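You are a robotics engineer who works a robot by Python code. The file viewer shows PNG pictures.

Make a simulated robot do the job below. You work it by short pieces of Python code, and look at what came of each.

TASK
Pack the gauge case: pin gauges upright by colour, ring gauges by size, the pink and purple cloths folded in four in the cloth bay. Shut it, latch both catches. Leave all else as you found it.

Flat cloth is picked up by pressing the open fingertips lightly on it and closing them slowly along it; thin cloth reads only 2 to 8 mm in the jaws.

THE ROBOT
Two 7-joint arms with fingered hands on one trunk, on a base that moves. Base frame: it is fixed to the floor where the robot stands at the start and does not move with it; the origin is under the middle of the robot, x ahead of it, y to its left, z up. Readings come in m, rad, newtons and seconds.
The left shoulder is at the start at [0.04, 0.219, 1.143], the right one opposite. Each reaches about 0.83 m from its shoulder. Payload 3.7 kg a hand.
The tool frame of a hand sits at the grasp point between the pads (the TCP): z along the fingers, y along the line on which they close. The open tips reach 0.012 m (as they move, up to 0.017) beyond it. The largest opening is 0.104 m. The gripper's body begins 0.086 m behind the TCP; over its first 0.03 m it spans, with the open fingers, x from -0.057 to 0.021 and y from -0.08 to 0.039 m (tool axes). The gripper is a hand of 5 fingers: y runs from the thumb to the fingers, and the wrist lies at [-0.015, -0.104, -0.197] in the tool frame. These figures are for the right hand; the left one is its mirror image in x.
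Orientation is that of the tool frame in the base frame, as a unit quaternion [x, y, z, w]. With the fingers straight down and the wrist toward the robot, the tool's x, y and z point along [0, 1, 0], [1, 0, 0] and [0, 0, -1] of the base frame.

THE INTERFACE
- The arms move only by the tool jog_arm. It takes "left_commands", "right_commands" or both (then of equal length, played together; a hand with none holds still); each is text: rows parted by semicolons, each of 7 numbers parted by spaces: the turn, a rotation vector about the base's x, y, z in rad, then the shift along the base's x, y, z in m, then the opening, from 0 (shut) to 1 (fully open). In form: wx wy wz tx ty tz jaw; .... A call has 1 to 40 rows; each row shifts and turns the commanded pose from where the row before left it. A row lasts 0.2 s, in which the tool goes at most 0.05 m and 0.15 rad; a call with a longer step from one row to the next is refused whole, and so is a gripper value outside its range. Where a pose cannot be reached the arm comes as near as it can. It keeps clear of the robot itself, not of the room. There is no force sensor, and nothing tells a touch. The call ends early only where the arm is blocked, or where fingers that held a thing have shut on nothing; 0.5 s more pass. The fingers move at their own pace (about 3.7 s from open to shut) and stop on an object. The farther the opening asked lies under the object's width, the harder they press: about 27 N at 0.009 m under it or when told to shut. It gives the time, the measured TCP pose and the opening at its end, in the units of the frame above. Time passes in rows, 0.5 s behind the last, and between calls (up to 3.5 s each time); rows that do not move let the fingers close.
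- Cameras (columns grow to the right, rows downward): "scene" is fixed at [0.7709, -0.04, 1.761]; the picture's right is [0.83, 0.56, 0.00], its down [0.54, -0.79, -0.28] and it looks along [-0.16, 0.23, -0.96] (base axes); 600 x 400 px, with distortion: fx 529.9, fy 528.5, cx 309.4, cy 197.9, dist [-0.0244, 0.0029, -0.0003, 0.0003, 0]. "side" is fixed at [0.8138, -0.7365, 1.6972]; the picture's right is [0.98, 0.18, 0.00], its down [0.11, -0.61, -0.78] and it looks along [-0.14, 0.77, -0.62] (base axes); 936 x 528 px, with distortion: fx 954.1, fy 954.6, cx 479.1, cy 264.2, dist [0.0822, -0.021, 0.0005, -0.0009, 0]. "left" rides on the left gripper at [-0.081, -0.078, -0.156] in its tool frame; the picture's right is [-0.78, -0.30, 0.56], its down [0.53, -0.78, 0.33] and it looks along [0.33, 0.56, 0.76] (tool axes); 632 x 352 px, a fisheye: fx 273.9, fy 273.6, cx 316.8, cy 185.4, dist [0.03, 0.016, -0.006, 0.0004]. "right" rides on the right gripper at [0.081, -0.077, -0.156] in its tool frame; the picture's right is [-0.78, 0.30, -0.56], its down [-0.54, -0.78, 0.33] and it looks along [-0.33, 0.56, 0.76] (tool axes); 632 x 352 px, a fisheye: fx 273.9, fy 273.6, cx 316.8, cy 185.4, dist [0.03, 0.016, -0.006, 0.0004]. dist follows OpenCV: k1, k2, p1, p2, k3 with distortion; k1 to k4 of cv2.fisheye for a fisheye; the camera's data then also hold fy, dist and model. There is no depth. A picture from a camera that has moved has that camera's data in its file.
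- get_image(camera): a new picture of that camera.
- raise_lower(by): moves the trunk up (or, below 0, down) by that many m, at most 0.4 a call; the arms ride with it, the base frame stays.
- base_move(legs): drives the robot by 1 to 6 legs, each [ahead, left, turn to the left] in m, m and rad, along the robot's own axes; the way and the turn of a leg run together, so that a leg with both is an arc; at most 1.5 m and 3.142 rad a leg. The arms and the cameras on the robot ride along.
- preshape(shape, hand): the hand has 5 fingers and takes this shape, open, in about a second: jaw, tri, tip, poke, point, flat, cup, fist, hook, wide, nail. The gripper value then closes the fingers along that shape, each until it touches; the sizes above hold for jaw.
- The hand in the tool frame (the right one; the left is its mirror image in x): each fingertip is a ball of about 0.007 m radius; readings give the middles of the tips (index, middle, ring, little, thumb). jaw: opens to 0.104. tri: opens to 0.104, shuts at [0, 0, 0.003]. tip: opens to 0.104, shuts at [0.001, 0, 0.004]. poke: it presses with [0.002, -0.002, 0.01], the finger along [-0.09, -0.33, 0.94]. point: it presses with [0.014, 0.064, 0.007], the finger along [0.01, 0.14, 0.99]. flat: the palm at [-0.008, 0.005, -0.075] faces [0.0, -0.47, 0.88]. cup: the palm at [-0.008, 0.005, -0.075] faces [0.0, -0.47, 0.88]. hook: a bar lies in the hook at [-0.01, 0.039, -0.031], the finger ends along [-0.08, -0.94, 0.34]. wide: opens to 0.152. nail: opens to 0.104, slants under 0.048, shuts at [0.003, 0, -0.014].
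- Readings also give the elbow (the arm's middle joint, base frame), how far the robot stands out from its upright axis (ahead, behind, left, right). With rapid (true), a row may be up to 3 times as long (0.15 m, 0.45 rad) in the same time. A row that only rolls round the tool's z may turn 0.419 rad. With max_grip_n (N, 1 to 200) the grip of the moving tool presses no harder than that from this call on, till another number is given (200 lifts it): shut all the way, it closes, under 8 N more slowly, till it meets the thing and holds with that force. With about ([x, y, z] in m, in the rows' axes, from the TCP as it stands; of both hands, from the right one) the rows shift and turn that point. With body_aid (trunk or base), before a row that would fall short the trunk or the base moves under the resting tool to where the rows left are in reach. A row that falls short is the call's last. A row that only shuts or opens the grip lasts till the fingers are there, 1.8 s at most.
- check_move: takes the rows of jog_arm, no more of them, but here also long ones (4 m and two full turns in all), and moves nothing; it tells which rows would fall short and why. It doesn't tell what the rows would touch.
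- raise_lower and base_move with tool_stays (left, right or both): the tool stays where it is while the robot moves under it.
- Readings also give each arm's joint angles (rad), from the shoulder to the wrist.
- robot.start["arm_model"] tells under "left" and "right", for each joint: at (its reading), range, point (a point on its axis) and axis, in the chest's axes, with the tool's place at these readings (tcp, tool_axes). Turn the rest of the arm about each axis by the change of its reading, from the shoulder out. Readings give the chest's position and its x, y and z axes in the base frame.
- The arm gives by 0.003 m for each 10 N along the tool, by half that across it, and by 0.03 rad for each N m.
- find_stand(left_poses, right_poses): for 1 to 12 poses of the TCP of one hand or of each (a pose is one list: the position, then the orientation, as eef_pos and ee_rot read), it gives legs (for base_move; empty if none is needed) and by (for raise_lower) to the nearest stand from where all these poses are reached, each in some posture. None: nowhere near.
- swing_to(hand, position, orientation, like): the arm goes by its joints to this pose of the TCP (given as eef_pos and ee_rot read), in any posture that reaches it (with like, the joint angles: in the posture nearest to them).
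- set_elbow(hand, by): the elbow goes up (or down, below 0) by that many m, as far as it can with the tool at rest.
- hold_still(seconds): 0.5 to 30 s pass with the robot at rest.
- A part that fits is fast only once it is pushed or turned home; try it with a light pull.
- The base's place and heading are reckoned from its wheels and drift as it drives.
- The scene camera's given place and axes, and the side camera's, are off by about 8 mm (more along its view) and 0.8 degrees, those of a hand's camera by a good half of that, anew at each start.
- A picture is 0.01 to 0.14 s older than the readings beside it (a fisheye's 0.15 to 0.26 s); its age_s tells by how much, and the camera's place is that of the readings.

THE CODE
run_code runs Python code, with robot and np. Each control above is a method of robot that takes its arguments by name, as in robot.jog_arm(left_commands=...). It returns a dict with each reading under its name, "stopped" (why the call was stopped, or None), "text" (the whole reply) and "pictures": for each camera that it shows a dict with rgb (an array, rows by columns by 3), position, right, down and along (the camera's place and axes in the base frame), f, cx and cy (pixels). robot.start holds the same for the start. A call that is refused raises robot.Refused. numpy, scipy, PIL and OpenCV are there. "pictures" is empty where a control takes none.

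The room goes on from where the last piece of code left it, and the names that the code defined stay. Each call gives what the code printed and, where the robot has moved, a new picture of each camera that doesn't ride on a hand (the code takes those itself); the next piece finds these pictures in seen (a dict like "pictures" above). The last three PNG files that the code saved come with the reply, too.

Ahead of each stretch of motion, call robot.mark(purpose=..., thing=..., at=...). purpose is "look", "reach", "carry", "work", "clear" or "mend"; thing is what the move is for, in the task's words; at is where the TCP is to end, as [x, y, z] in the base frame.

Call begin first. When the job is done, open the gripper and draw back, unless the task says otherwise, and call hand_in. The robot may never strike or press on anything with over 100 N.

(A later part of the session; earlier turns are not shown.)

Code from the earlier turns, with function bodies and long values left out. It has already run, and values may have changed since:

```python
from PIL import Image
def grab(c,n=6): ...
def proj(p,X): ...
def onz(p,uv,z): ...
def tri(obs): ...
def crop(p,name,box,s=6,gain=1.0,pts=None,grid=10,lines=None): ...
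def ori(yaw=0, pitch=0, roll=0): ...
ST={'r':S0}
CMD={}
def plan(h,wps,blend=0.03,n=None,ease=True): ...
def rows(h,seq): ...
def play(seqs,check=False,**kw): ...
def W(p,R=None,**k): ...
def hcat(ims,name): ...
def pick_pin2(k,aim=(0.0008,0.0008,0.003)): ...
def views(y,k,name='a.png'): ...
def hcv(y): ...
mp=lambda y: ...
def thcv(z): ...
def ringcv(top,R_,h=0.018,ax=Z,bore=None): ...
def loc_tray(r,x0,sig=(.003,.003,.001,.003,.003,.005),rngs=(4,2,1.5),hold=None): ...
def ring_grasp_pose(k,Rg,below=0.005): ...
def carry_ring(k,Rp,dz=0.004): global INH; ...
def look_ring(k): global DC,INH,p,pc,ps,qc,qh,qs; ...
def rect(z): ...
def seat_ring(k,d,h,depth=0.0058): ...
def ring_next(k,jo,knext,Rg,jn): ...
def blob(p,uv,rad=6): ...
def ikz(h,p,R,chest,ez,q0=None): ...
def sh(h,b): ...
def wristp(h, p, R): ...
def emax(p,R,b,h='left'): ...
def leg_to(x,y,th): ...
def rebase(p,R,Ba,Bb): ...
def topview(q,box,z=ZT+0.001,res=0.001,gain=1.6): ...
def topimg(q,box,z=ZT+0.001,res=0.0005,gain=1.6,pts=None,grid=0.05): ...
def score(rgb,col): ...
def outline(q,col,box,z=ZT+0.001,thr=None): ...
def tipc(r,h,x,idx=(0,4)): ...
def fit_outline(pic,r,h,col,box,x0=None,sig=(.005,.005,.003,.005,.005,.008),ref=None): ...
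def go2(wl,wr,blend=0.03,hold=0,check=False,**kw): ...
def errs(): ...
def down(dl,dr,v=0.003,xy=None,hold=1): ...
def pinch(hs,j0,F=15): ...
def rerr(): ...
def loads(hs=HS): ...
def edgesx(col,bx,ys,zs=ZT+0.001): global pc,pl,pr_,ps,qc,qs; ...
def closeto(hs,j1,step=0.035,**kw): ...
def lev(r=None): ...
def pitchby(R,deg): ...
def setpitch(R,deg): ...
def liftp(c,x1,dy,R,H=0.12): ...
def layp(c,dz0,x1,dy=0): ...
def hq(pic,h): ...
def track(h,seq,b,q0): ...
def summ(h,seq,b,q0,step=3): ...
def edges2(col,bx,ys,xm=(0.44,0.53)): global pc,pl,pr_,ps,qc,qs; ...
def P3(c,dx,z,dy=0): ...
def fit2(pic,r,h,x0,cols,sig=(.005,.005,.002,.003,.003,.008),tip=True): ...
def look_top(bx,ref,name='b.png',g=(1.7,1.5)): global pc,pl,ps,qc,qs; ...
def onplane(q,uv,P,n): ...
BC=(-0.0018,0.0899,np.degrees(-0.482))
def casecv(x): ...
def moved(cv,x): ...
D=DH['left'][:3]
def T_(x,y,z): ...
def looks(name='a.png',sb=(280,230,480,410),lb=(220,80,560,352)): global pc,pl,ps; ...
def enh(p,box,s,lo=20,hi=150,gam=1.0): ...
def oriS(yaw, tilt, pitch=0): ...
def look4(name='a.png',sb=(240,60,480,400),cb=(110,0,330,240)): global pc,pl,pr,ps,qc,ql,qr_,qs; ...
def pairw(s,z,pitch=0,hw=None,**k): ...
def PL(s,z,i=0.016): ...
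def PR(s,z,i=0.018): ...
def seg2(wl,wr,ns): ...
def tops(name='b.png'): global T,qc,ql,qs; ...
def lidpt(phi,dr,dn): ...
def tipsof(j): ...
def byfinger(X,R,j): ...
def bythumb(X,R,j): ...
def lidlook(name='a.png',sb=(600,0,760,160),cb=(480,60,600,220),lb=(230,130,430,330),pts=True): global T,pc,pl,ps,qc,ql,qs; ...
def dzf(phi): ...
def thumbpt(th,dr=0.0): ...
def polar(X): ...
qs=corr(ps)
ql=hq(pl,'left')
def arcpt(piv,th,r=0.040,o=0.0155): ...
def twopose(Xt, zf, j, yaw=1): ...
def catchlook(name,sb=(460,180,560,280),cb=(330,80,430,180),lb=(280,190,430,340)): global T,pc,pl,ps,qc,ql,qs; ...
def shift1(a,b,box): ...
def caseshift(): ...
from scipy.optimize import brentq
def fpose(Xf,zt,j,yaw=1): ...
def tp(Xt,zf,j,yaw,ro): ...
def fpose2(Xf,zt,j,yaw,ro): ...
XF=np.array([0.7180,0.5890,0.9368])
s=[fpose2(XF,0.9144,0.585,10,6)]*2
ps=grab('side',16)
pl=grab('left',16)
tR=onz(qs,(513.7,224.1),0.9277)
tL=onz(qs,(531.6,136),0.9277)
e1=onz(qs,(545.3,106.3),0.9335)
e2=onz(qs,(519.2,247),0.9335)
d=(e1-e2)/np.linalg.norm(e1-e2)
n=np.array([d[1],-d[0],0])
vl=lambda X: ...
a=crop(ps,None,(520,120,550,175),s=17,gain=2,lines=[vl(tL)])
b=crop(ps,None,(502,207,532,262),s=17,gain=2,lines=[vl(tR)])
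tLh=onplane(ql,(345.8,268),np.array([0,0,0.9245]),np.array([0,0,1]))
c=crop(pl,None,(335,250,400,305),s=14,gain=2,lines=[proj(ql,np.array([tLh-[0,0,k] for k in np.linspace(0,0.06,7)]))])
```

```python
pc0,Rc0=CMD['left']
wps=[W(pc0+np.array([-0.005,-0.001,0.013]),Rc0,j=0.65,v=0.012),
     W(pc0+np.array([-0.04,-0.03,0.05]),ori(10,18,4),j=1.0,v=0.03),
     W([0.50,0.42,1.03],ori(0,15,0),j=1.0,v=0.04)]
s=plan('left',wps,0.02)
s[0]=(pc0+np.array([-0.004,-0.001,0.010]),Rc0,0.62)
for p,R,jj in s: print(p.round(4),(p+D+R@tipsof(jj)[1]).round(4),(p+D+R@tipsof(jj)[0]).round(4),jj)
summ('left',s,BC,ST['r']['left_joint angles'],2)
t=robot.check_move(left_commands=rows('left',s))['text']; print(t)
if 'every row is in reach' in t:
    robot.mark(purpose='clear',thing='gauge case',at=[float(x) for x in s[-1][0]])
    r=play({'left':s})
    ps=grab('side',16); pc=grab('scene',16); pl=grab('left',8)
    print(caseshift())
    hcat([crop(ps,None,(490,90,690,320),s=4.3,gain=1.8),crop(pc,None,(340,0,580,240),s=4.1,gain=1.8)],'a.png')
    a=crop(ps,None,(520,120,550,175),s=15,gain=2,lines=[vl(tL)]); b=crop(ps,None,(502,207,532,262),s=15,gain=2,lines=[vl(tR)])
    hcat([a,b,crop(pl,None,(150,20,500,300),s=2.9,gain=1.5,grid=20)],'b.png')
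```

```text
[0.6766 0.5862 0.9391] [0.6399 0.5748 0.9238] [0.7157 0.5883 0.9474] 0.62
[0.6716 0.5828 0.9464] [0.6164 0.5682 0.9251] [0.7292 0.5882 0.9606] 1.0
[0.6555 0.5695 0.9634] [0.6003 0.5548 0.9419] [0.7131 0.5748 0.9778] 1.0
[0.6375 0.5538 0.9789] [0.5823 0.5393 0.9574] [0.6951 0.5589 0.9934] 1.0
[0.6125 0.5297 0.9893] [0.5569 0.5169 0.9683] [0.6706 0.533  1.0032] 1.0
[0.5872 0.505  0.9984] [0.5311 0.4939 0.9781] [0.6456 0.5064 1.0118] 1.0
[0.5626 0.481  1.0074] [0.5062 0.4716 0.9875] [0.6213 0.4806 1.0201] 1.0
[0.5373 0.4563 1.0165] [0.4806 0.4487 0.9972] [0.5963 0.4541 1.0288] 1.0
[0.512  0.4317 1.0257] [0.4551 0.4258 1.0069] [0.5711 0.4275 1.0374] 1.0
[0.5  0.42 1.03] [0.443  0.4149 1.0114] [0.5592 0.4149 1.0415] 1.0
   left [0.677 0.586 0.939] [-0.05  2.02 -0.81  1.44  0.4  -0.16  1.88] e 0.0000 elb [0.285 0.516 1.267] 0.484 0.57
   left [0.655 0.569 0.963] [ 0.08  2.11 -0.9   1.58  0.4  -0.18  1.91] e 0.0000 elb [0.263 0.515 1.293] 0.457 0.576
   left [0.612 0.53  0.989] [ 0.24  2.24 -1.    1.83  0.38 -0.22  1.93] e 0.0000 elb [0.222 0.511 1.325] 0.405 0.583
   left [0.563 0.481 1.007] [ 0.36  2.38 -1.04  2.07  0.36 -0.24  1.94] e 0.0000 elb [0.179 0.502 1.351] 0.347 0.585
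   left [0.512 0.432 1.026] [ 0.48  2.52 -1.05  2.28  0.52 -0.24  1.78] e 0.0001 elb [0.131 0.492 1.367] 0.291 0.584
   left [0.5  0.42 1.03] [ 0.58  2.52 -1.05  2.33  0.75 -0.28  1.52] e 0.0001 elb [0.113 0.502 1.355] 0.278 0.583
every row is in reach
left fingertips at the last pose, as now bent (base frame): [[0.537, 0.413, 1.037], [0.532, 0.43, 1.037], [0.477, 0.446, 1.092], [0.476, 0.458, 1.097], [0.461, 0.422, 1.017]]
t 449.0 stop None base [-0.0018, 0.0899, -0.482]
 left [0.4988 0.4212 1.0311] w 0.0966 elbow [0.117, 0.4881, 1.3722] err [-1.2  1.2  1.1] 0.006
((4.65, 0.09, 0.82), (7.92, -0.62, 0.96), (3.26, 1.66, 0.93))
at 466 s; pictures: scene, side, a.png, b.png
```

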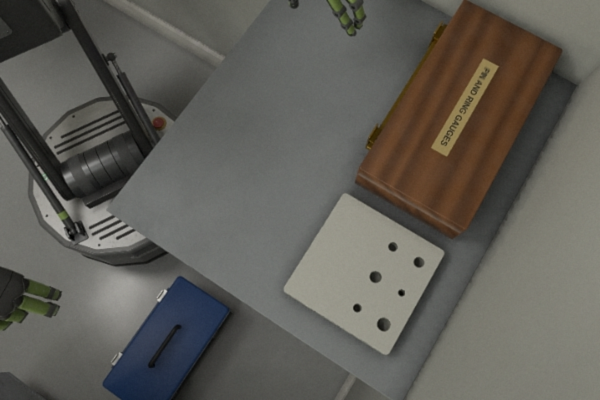

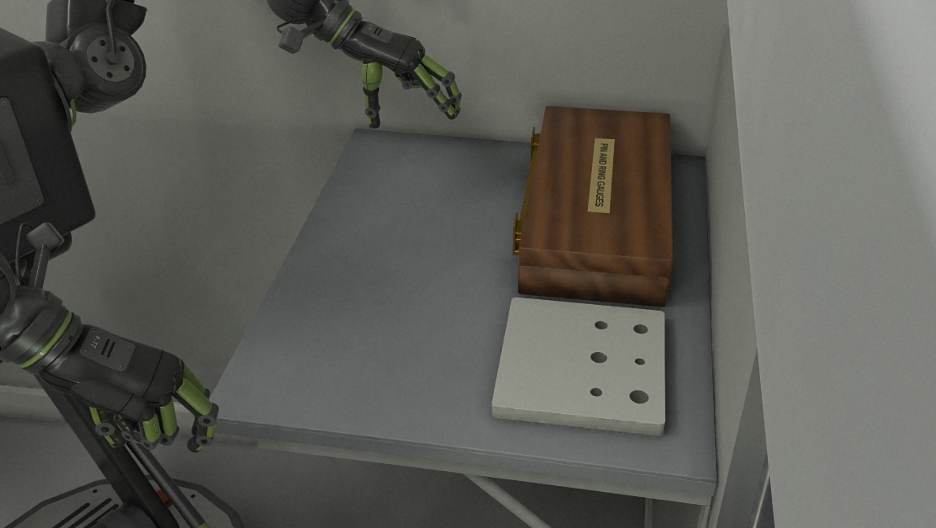

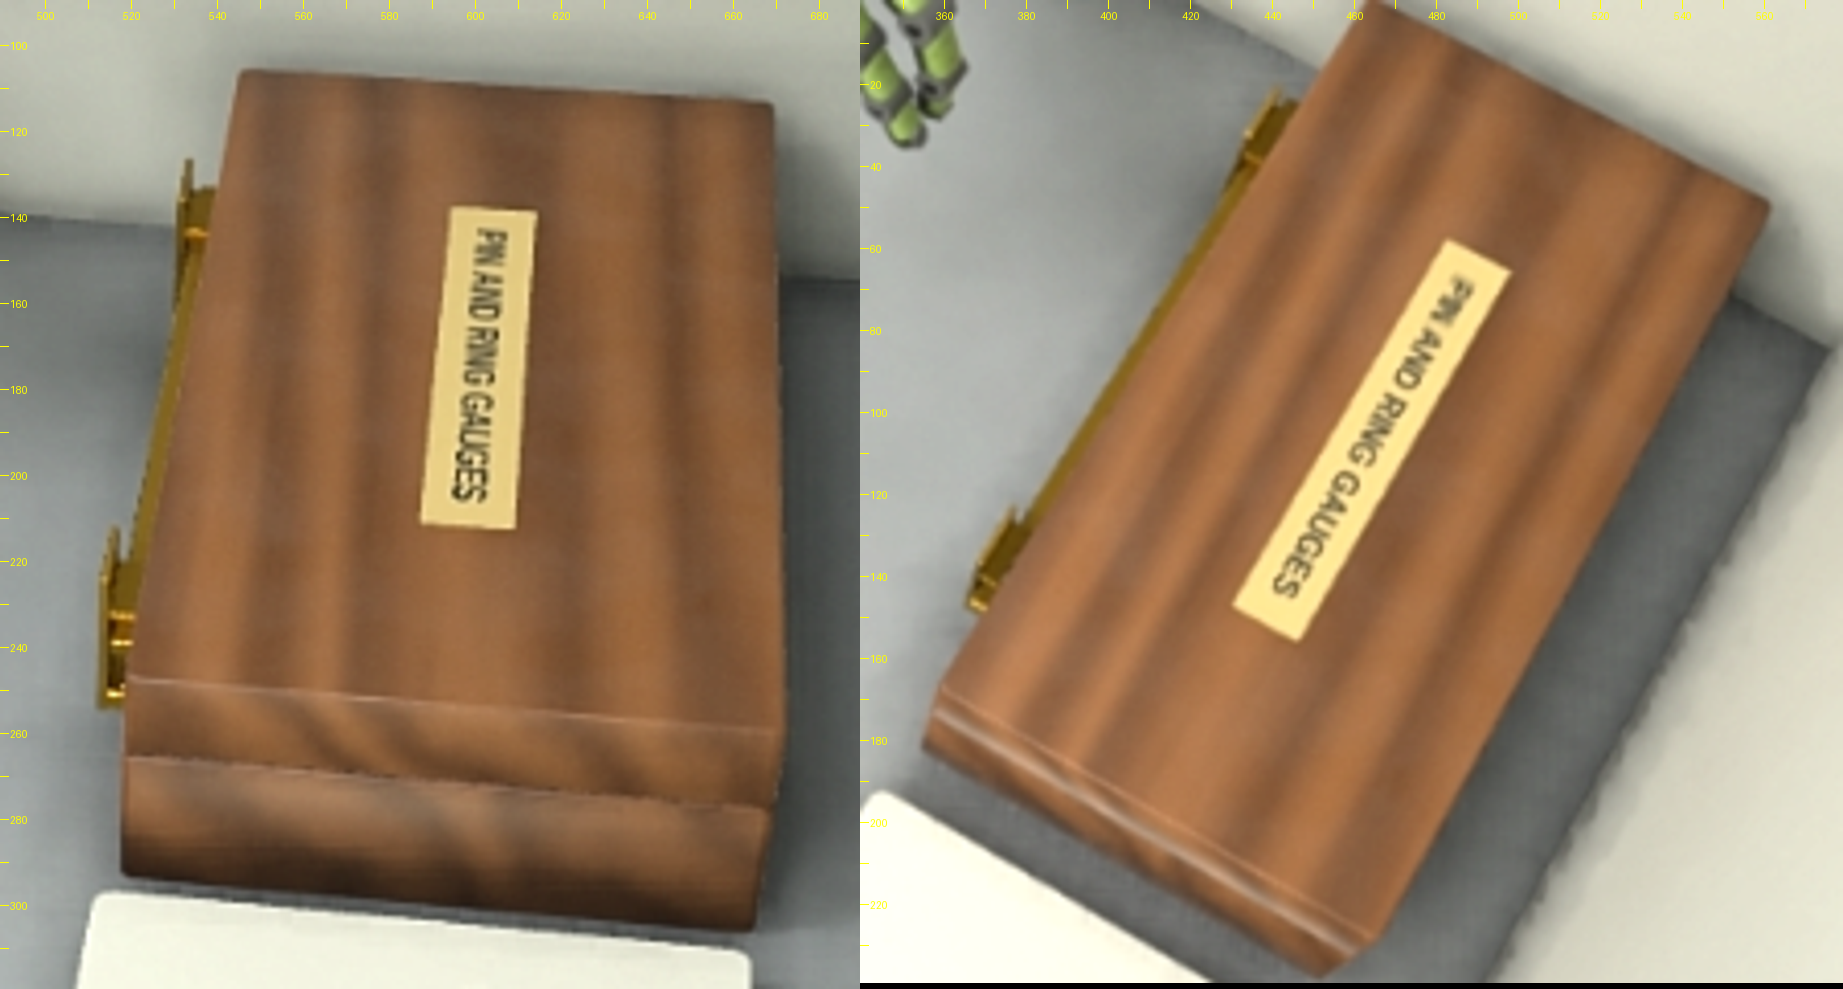

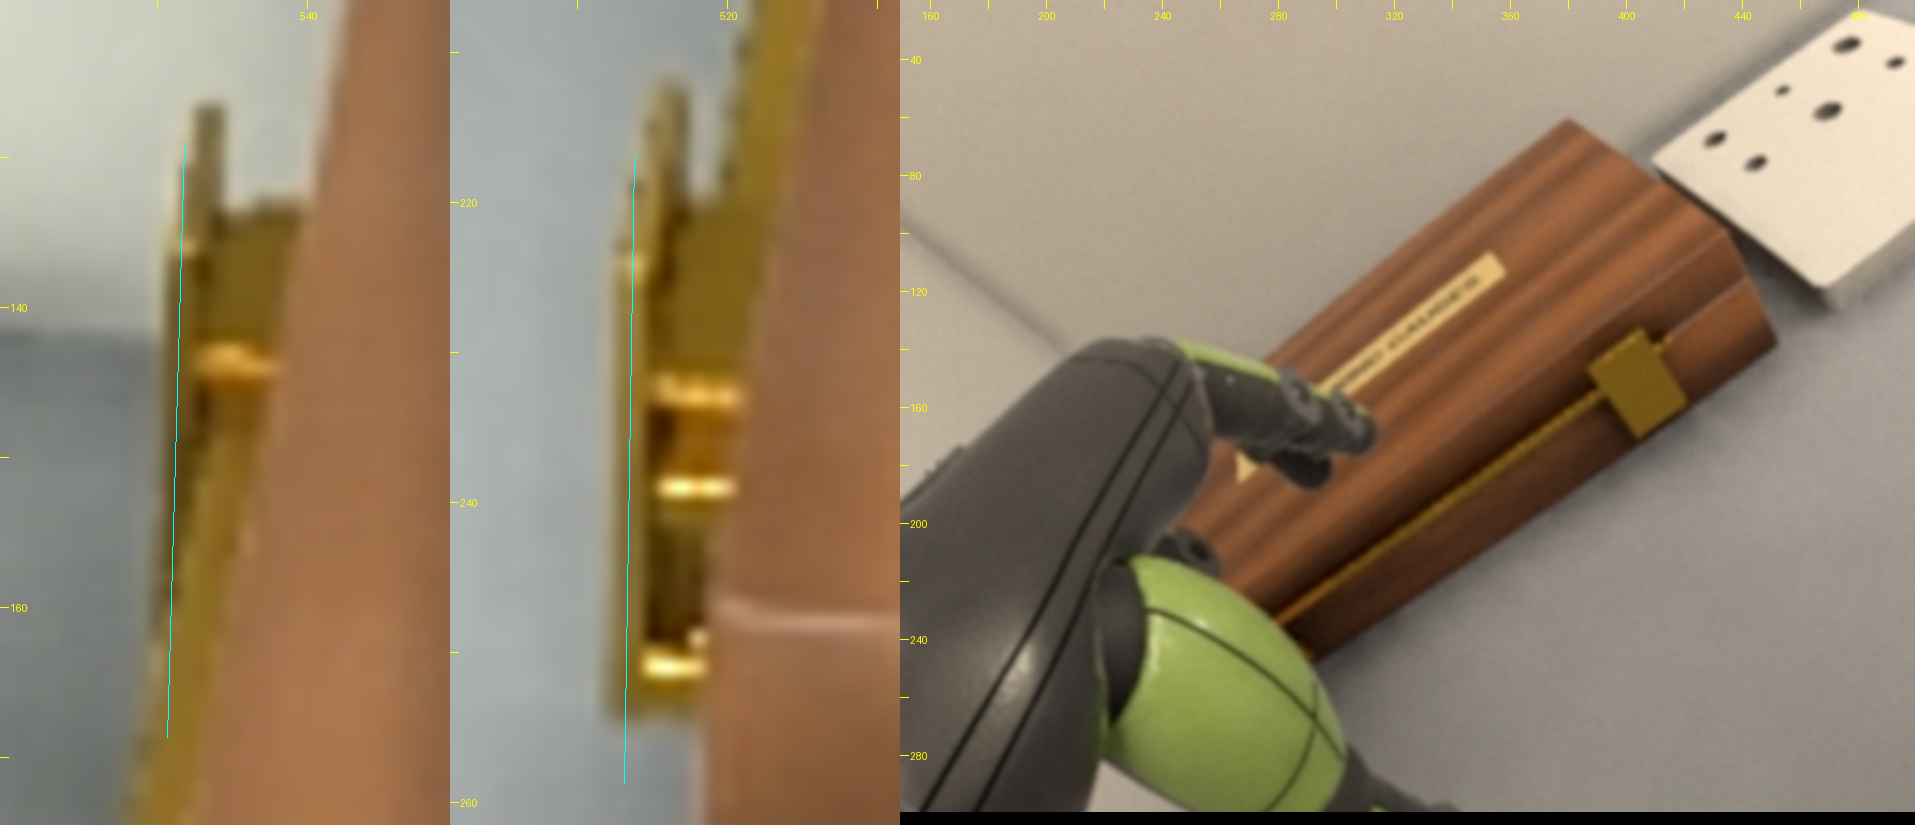

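```python
S0=robot.start['pictures']
a=Image.fromarray(np.clip(S0['scene']['rgb']*1.4,0,255).astype(np.uint8)).resize((930,620)); b=Image.fromarray(np.clip(pc['rgb']*1.4,0,255).astype(np.uint8)).resize((930,620)); hcat([a,b],'a.png')
a=Image.fromarray(np.clip(S0['side']['rgb']*1.4,0,255).astype(np.uint8)); b=Image.fromarray(np.clip(ps['rgb']*1.4,0,255).astype(np.uint8)); hcat([a,b],'b.png')
print('tray',shift1(S0['side'],ps,(486,402,530,428)),shift1(S0['side'],ps,(645,420,675,442)),'toolbox',shift1(S0['scene'],pc,(135,310,195,375)))
print(ST['r']['left_width'],ST['r']['right_width'])
```

```text
tray (0.04, -0.08, 1.0) (0.08, -0.03, 1.0) toolbox (-0.06, -0.05, 1.0)
0.0966 0.0565
at 466 s; pictures: a.png, b.png
```

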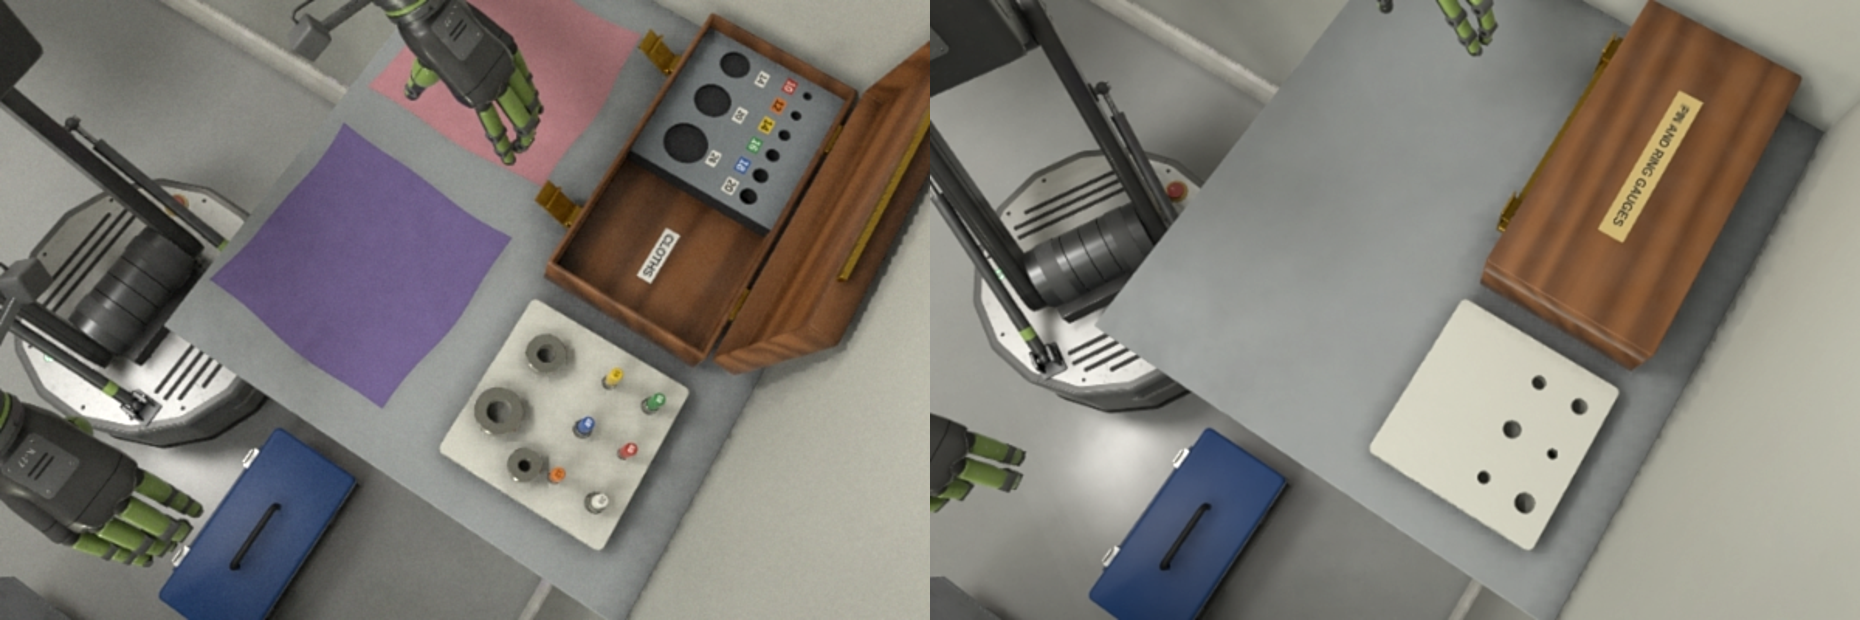

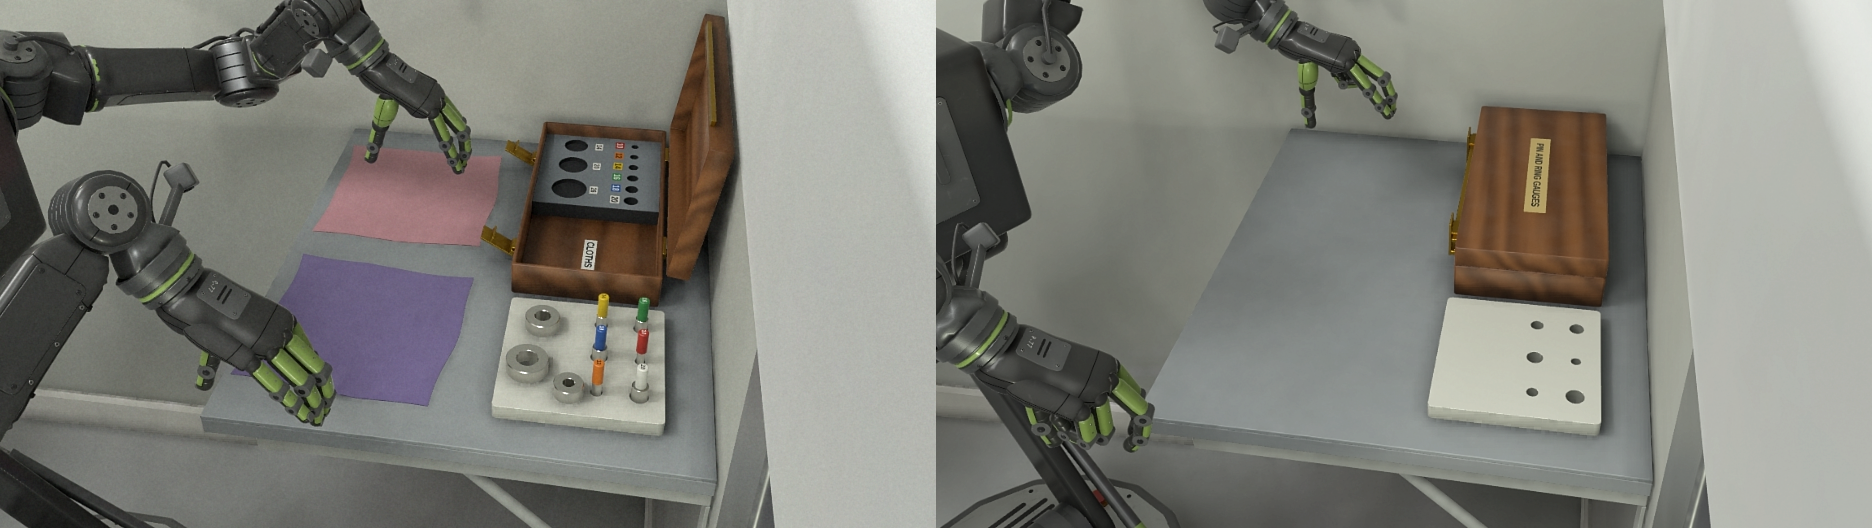

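Request:
hand_in()

```text
Handed in.
```

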